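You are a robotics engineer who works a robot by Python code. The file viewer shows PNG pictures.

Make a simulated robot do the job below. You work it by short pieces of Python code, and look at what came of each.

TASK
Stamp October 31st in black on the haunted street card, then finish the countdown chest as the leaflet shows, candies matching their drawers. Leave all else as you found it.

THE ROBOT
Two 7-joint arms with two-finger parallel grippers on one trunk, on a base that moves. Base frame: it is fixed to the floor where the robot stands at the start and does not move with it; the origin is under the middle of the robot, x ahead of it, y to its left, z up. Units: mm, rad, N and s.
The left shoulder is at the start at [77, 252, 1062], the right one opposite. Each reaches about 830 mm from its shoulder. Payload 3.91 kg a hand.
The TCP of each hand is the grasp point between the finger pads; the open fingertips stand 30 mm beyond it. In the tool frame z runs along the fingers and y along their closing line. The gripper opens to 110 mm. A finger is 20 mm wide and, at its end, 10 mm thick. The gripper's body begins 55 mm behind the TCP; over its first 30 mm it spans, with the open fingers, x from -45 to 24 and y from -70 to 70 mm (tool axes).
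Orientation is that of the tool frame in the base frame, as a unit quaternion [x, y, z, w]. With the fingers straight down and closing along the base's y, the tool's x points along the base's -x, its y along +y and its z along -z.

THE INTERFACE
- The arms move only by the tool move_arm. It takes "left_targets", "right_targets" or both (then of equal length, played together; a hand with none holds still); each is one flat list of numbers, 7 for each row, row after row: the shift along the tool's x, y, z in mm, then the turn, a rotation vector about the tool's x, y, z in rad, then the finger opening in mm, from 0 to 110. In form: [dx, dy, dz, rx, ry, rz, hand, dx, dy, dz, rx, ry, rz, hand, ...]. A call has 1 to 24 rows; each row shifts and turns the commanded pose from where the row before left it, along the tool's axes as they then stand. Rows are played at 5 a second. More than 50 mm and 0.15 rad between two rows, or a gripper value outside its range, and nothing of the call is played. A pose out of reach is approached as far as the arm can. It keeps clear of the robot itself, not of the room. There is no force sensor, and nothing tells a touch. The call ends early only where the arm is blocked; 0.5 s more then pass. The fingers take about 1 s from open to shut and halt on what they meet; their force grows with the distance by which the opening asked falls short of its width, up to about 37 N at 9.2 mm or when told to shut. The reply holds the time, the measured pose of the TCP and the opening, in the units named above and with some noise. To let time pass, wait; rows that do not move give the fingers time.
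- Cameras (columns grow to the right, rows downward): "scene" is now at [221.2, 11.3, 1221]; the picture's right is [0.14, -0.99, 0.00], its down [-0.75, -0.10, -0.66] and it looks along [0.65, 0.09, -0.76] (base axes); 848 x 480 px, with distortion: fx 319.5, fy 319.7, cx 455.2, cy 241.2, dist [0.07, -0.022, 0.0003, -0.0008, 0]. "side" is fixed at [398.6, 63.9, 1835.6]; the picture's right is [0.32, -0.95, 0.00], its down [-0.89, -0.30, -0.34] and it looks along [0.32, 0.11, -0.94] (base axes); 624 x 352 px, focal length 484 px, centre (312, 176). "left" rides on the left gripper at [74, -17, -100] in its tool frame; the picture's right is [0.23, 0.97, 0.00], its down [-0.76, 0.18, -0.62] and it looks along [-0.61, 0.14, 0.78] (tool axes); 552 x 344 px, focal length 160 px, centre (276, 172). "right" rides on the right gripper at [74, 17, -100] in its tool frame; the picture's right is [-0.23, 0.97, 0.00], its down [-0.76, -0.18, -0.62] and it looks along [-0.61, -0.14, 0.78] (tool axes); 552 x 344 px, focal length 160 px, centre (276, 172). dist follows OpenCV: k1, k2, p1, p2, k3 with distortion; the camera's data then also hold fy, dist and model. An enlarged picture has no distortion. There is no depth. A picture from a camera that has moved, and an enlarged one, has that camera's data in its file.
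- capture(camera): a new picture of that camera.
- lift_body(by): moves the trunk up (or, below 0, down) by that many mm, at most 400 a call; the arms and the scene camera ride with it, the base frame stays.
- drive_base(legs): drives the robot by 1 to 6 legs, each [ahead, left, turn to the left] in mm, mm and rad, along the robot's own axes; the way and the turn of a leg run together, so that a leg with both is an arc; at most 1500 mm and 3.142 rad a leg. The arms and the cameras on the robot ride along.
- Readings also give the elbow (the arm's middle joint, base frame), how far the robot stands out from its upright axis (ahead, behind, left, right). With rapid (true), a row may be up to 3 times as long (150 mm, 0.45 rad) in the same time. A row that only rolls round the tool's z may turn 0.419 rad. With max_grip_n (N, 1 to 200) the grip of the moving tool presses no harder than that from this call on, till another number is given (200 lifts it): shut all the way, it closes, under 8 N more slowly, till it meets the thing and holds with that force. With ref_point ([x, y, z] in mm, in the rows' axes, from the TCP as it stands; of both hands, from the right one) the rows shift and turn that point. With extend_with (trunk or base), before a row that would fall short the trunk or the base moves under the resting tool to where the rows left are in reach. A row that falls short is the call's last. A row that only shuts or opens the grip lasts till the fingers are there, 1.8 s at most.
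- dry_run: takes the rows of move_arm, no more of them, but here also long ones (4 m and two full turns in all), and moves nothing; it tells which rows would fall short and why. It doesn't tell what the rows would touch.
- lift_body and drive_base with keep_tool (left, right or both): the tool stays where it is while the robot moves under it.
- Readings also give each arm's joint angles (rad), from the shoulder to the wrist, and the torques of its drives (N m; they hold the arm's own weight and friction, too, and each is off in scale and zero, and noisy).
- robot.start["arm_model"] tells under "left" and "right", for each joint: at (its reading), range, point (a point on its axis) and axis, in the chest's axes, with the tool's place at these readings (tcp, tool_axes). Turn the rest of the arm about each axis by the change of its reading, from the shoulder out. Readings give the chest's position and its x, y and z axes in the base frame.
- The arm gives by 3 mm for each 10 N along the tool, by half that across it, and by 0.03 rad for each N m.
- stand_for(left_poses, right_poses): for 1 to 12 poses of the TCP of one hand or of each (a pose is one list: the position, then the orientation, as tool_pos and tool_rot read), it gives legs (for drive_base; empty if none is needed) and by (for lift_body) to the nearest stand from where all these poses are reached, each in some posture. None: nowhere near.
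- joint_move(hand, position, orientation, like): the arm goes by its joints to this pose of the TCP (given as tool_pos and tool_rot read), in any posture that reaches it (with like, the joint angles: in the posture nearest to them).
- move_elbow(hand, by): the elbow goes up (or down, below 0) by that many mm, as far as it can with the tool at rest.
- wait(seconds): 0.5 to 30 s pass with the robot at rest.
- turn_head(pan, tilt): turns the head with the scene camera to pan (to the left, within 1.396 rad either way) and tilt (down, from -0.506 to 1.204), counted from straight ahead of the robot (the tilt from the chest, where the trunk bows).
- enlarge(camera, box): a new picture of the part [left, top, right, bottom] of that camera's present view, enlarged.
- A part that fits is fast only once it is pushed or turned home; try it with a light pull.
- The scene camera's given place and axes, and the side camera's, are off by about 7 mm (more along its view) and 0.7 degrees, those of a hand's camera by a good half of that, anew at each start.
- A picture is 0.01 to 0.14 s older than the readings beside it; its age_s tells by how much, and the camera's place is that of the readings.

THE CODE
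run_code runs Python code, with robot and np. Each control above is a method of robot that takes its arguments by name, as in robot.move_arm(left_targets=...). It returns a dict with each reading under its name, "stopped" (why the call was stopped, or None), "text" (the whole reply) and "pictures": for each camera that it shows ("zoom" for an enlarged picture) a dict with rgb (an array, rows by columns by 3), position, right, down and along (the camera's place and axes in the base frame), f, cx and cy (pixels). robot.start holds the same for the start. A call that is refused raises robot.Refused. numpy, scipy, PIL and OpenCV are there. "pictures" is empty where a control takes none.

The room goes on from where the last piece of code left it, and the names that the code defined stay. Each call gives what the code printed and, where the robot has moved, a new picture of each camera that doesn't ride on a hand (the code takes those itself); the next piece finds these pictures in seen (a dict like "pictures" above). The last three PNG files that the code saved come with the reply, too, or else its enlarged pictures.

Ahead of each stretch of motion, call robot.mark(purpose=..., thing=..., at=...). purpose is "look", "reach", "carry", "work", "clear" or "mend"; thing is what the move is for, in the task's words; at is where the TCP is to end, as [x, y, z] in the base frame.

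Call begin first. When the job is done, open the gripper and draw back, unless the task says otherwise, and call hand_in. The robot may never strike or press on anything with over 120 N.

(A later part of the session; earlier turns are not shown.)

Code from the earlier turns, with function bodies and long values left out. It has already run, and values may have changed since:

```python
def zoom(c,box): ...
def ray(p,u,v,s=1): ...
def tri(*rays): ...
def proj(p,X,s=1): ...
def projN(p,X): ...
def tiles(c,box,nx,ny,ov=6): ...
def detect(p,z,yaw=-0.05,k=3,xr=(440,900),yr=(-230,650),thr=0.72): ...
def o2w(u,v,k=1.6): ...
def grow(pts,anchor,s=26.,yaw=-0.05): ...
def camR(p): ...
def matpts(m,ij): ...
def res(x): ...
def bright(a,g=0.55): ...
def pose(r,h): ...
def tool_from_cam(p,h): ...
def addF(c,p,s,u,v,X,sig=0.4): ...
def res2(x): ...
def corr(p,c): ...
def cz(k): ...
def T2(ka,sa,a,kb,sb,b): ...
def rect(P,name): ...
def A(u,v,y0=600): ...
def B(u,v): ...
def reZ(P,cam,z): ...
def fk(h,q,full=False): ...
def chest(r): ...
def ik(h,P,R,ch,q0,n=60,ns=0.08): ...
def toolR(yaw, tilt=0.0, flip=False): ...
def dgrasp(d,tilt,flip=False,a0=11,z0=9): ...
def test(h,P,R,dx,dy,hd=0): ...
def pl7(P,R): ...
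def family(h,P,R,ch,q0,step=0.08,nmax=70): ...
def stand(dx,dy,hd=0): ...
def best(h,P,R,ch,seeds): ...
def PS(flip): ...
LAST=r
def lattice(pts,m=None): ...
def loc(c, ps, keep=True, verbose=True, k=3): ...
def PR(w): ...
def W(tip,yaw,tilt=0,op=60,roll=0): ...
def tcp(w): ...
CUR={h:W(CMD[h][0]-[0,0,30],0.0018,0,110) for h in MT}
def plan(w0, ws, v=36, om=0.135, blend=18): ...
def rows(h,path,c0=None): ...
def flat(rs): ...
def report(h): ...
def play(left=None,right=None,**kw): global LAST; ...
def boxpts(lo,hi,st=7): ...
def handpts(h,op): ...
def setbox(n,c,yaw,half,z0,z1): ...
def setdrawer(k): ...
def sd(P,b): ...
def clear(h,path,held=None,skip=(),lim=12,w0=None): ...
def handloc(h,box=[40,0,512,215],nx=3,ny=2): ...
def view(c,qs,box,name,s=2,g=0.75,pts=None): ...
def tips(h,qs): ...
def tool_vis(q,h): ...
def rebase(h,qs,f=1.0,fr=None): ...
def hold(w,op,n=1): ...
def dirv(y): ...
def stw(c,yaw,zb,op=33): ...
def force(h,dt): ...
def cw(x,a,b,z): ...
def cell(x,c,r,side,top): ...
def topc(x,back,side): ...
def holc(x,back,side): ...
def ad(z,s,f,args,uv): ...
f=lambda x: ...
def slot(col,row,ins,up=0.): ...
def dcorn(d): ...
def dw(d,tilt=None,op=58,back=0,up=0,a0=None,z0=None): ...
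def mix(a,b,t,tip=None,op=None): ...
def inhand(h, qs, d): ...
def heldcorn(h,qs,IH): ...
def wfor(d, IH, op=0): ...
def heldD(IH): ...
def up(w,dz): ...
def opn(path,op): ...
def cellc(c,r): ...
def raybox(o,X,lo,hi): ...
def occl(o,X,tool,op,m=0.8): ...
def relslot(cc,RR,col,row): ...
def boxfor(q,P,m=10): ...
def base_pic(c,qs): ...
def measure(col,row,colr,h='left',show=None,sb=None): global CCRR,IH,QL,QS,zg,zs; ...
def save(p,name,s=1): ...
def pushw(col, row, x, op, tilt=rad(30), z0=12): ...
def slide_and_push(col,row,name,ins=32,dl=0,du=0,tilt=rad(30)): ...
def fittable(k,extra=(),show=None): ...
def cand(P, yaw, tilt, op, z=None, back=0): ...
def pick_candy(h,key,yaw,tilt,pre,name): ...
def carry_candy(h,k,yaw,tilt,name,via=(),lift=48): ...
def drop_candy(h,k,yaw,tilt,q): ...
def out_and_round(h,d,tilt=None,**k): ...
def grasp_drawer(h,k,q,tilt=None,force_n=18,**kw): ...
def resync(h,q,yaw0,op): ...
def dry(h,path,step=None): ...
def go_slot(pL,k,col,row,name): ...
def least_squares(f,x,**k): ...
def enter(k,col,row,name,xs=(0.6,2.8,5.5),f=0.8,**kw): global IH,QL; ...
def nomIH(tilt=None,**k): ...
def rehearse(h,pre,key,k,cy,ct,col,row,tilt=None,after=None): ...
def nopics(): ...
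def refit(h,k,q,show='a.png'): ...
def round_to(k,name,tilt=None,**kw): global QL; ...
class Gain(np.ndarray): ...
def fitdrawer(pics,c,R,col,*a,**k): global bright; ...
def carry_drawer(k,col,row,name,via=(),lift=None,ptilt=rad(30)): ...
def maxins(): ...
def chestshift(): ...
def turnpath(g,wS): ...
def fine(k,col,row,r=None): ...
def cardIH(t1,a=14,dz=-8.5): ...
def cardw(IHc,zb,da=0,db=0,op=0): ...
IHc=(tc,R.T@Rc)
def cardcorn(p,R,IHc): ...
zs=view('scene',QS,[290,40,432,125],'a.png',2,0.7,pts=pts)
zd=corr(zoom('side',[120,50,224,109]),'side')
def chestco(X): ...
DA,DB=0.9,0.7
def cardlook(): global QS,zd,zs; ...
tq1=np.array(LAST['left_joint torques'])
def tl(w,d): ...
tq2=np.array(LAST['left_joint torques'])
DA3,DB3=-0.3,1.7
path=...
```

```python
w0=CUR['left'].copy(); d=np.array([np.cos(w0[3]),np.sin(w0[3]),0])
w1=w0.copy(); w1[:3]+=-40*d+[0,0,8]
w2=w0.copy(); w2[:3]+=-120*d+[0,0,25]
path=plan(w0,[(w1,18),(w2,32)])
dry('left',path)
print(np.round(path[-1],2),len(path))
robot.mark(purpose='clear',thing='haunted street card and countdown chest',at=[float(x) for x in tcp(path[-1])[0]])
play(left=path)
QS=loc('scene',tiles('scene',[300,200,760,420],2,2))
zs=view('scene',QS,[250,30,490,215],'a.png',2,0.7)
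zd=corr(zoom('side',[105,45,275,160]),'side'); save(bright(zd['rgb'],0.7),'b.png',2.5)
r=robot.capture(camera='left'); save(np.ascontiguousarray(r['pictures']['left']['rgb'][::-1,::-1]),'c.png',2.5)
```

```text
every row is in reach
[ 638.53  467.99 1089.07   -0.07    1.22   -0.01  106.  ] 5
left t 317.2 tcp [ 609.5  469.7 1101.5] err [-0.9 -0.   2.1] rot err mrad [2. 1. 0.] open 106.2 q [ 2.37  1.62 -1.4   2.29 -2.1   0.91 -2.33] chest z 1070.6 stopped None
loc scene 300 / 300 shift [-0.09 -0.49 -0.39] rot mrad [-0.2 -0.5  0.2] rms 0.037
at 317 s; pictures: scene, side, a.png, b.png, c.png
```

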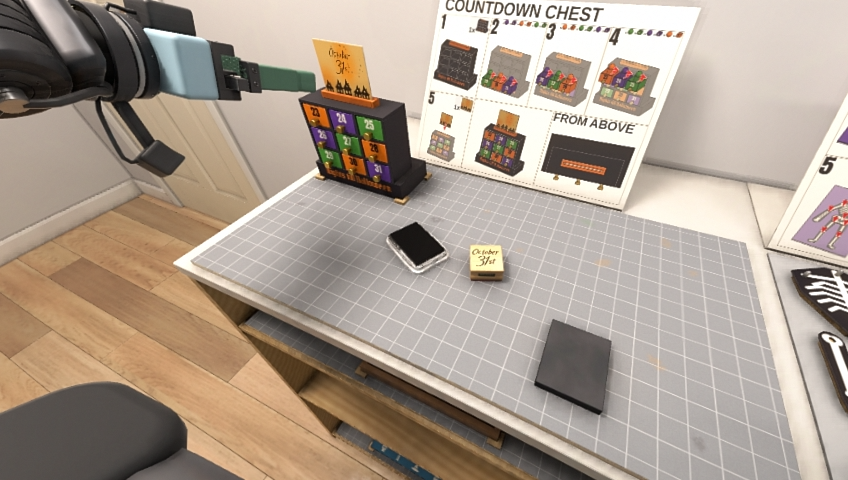

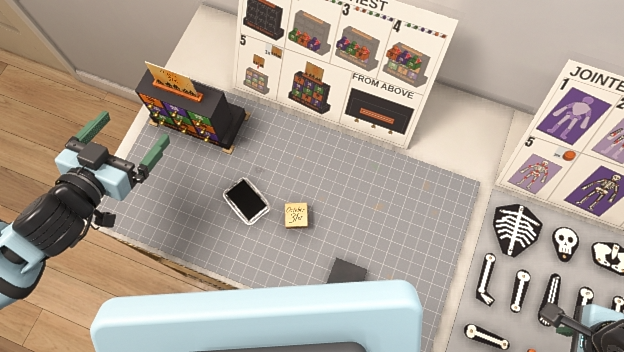

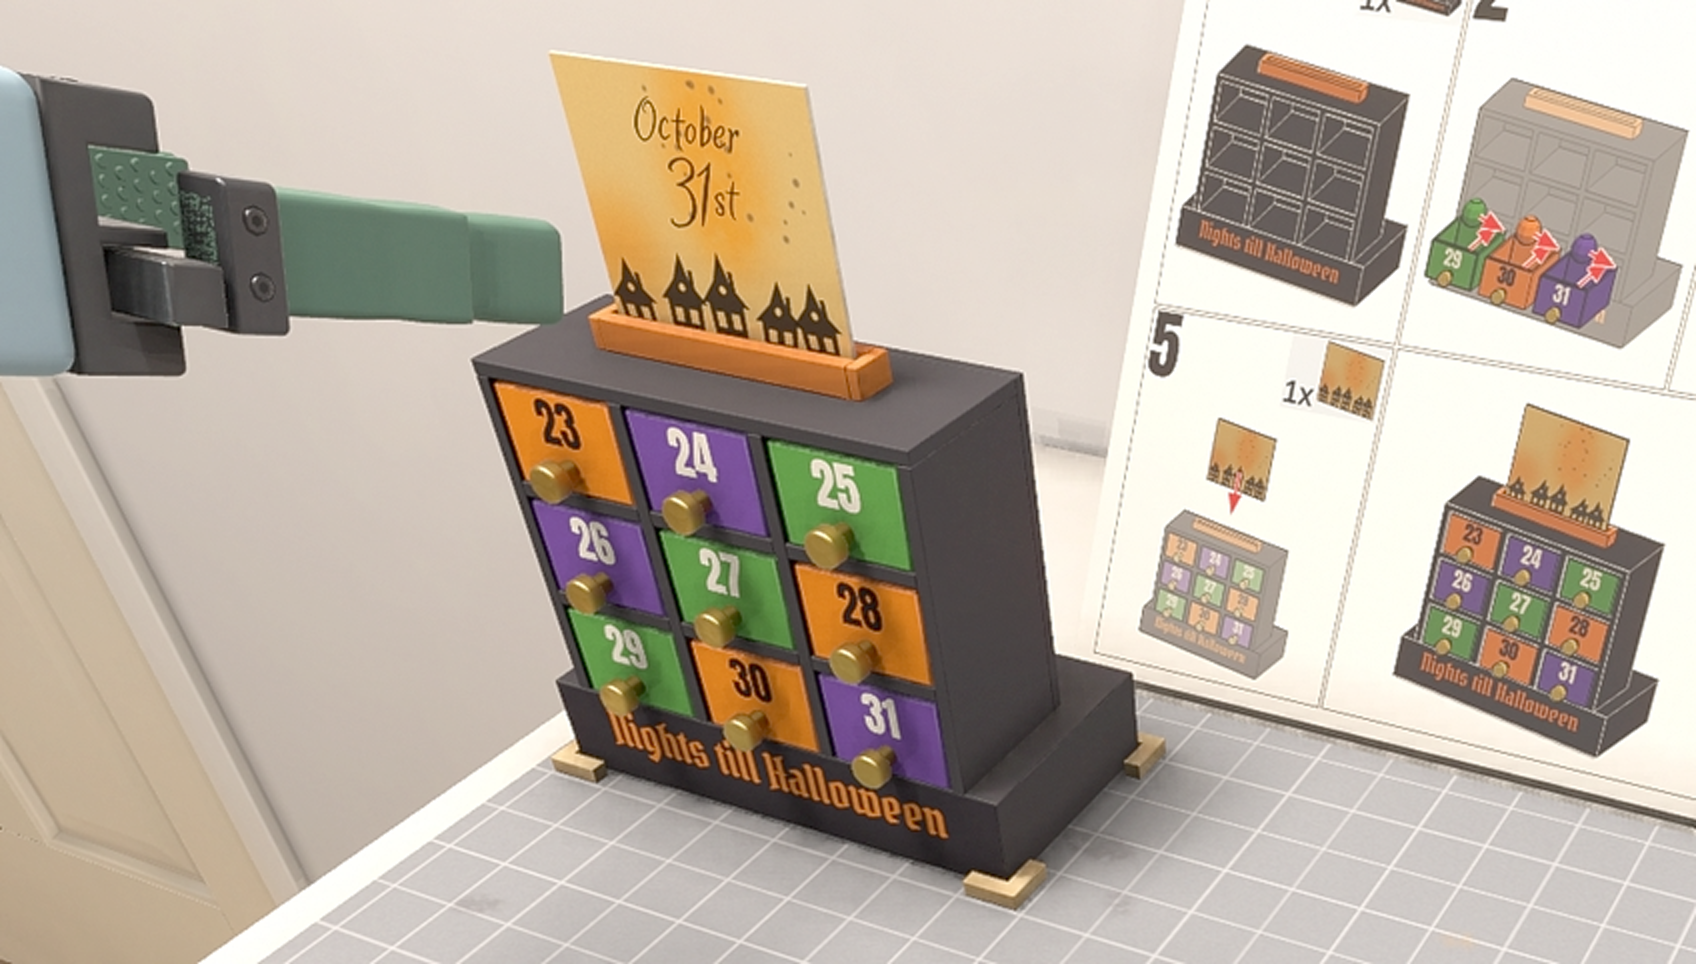

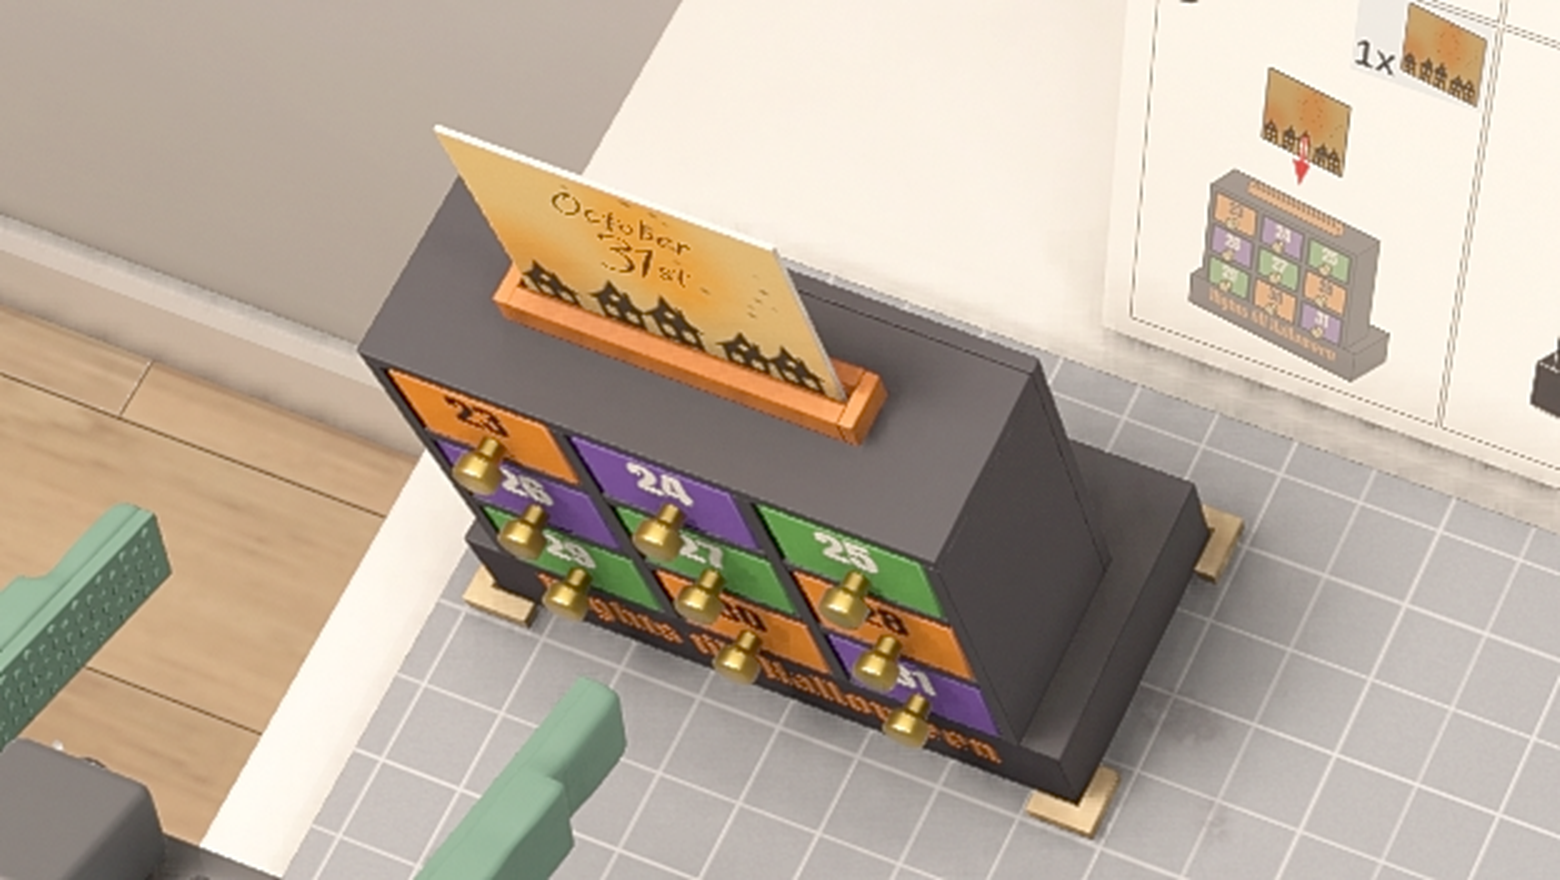

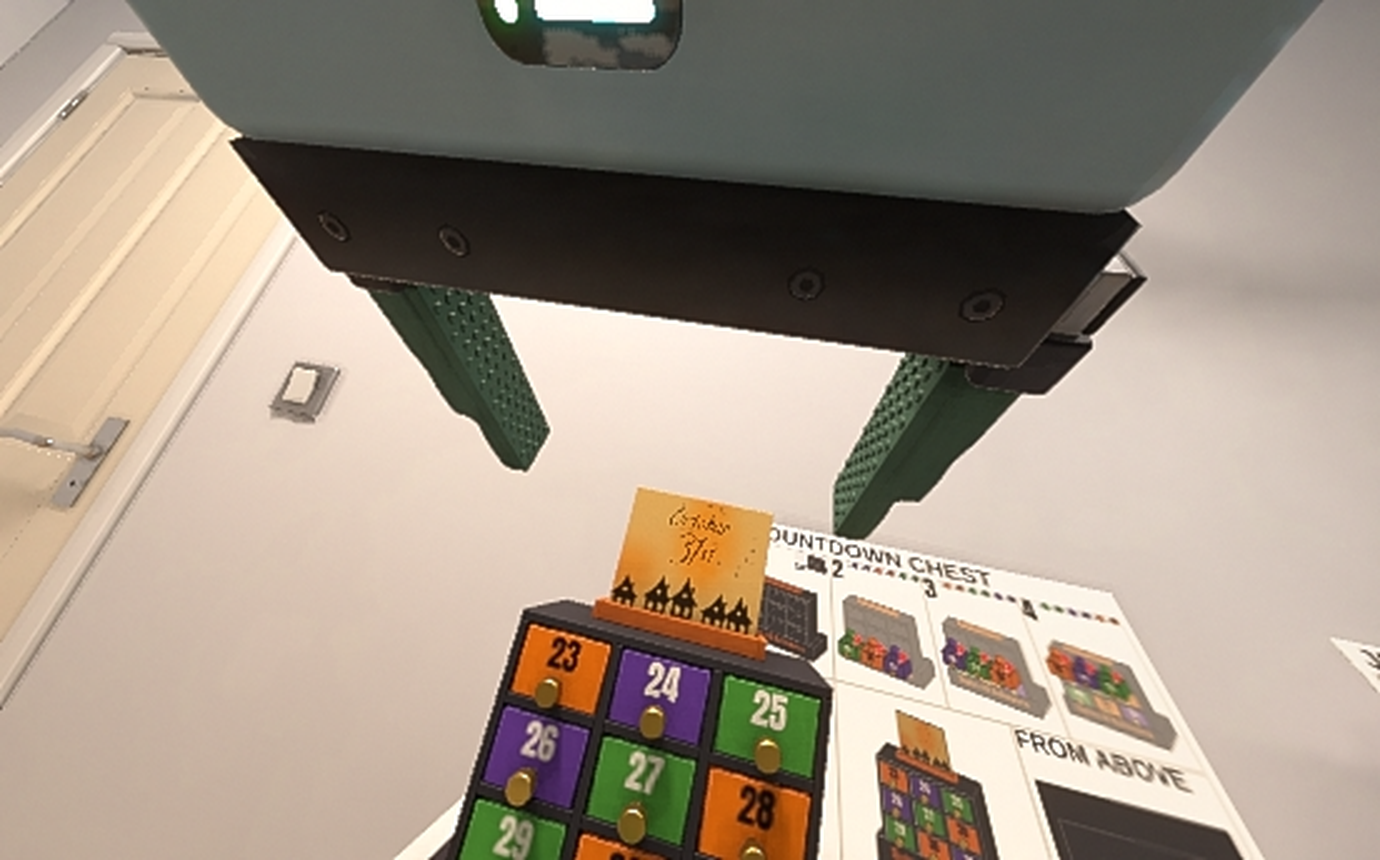

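```python
a0=robot.start['pictures']['side']['rgb']; a1=robot.capture(camera='side')['pictures']['side']['rgb']
save(np.vstack([a0,a1]),'a.png',2)
print(chestshift())
print(np.round(chestco(tri(ray(zs,549,53,2),ray(zd,434,131,2.5))[0]),1), np.round(chestco(tri(ray(zs,805,86,2),ray(zd,772,250,2.5))[0]),1))
```

```text
[[-0.75  0.1   0.87]
 [ 1.41 -0.23  0.9 ]
 [-3.73  1.3   0.37]
 [ 0.04 -0.07  1.  ]]
[[-0.75  0.1   0.87]
 [ 1.41 -0.23  0.9 ]
 [-3.73  1.3   0.37]
 [ 0.04 -0.07  1.  ]]
[  29.1   44.2 1099.1] [  29.3  -43.7 1099.4]
at 317 s; pictures: a.png
```

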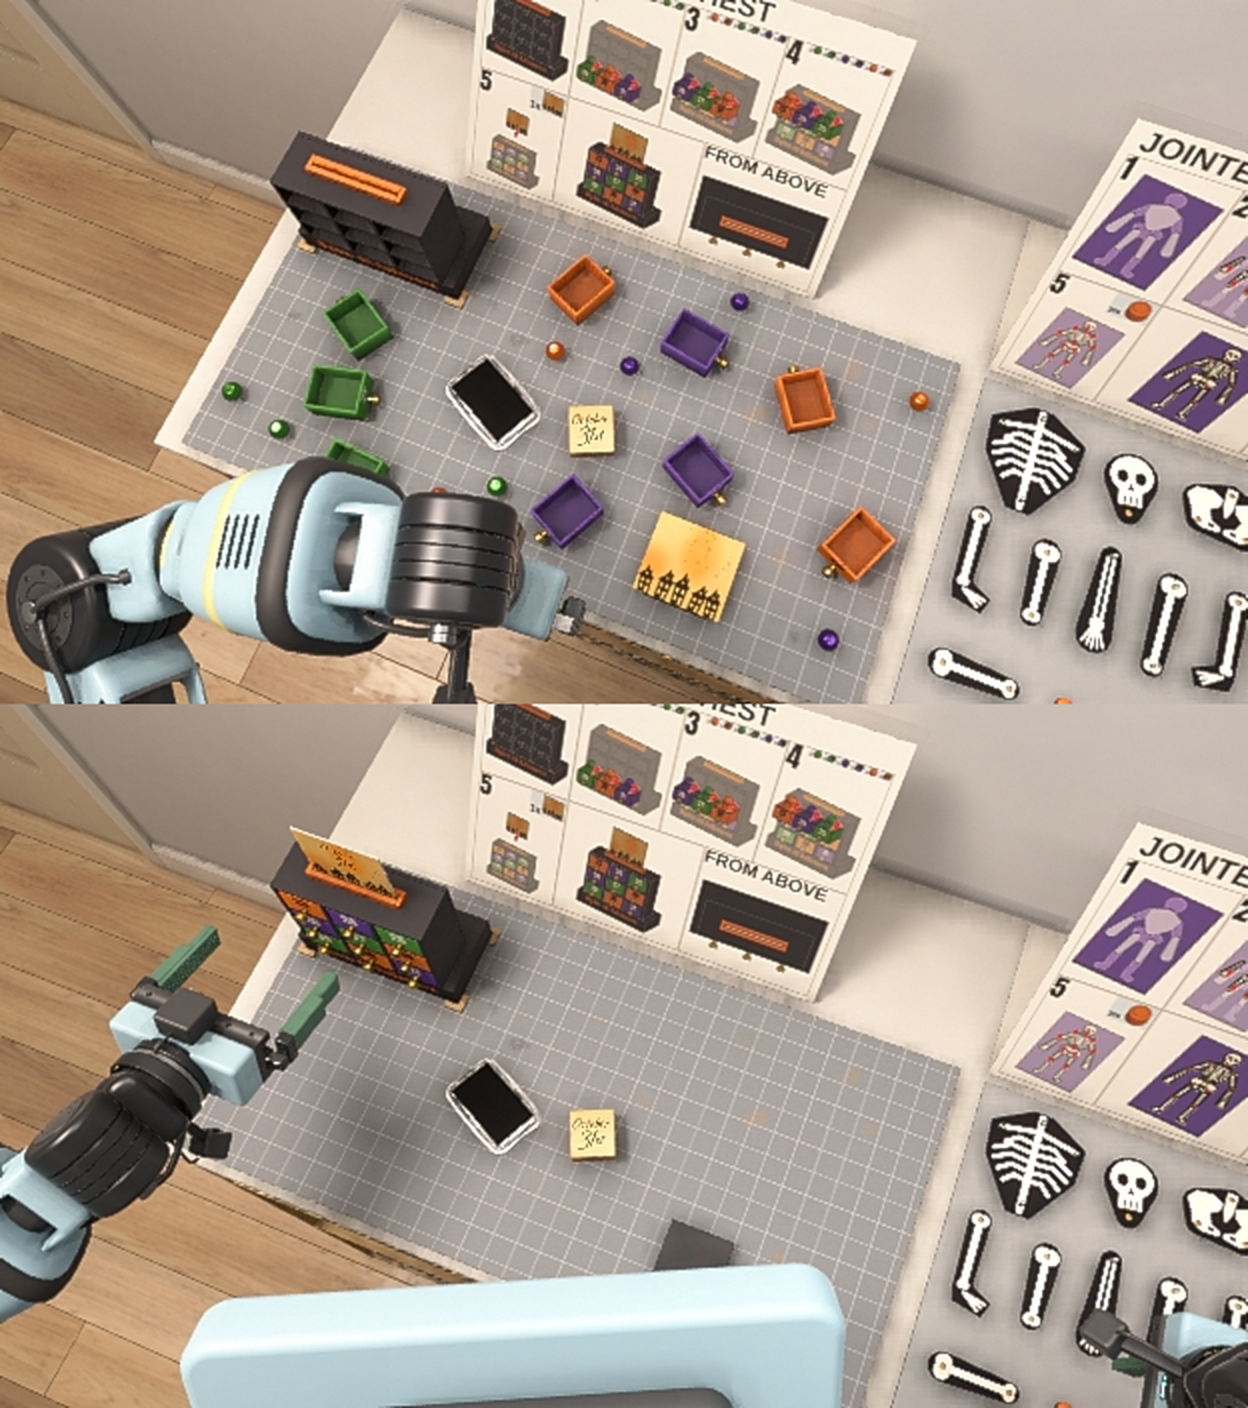

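Request:
hand_in()

```text
Handed in.
```

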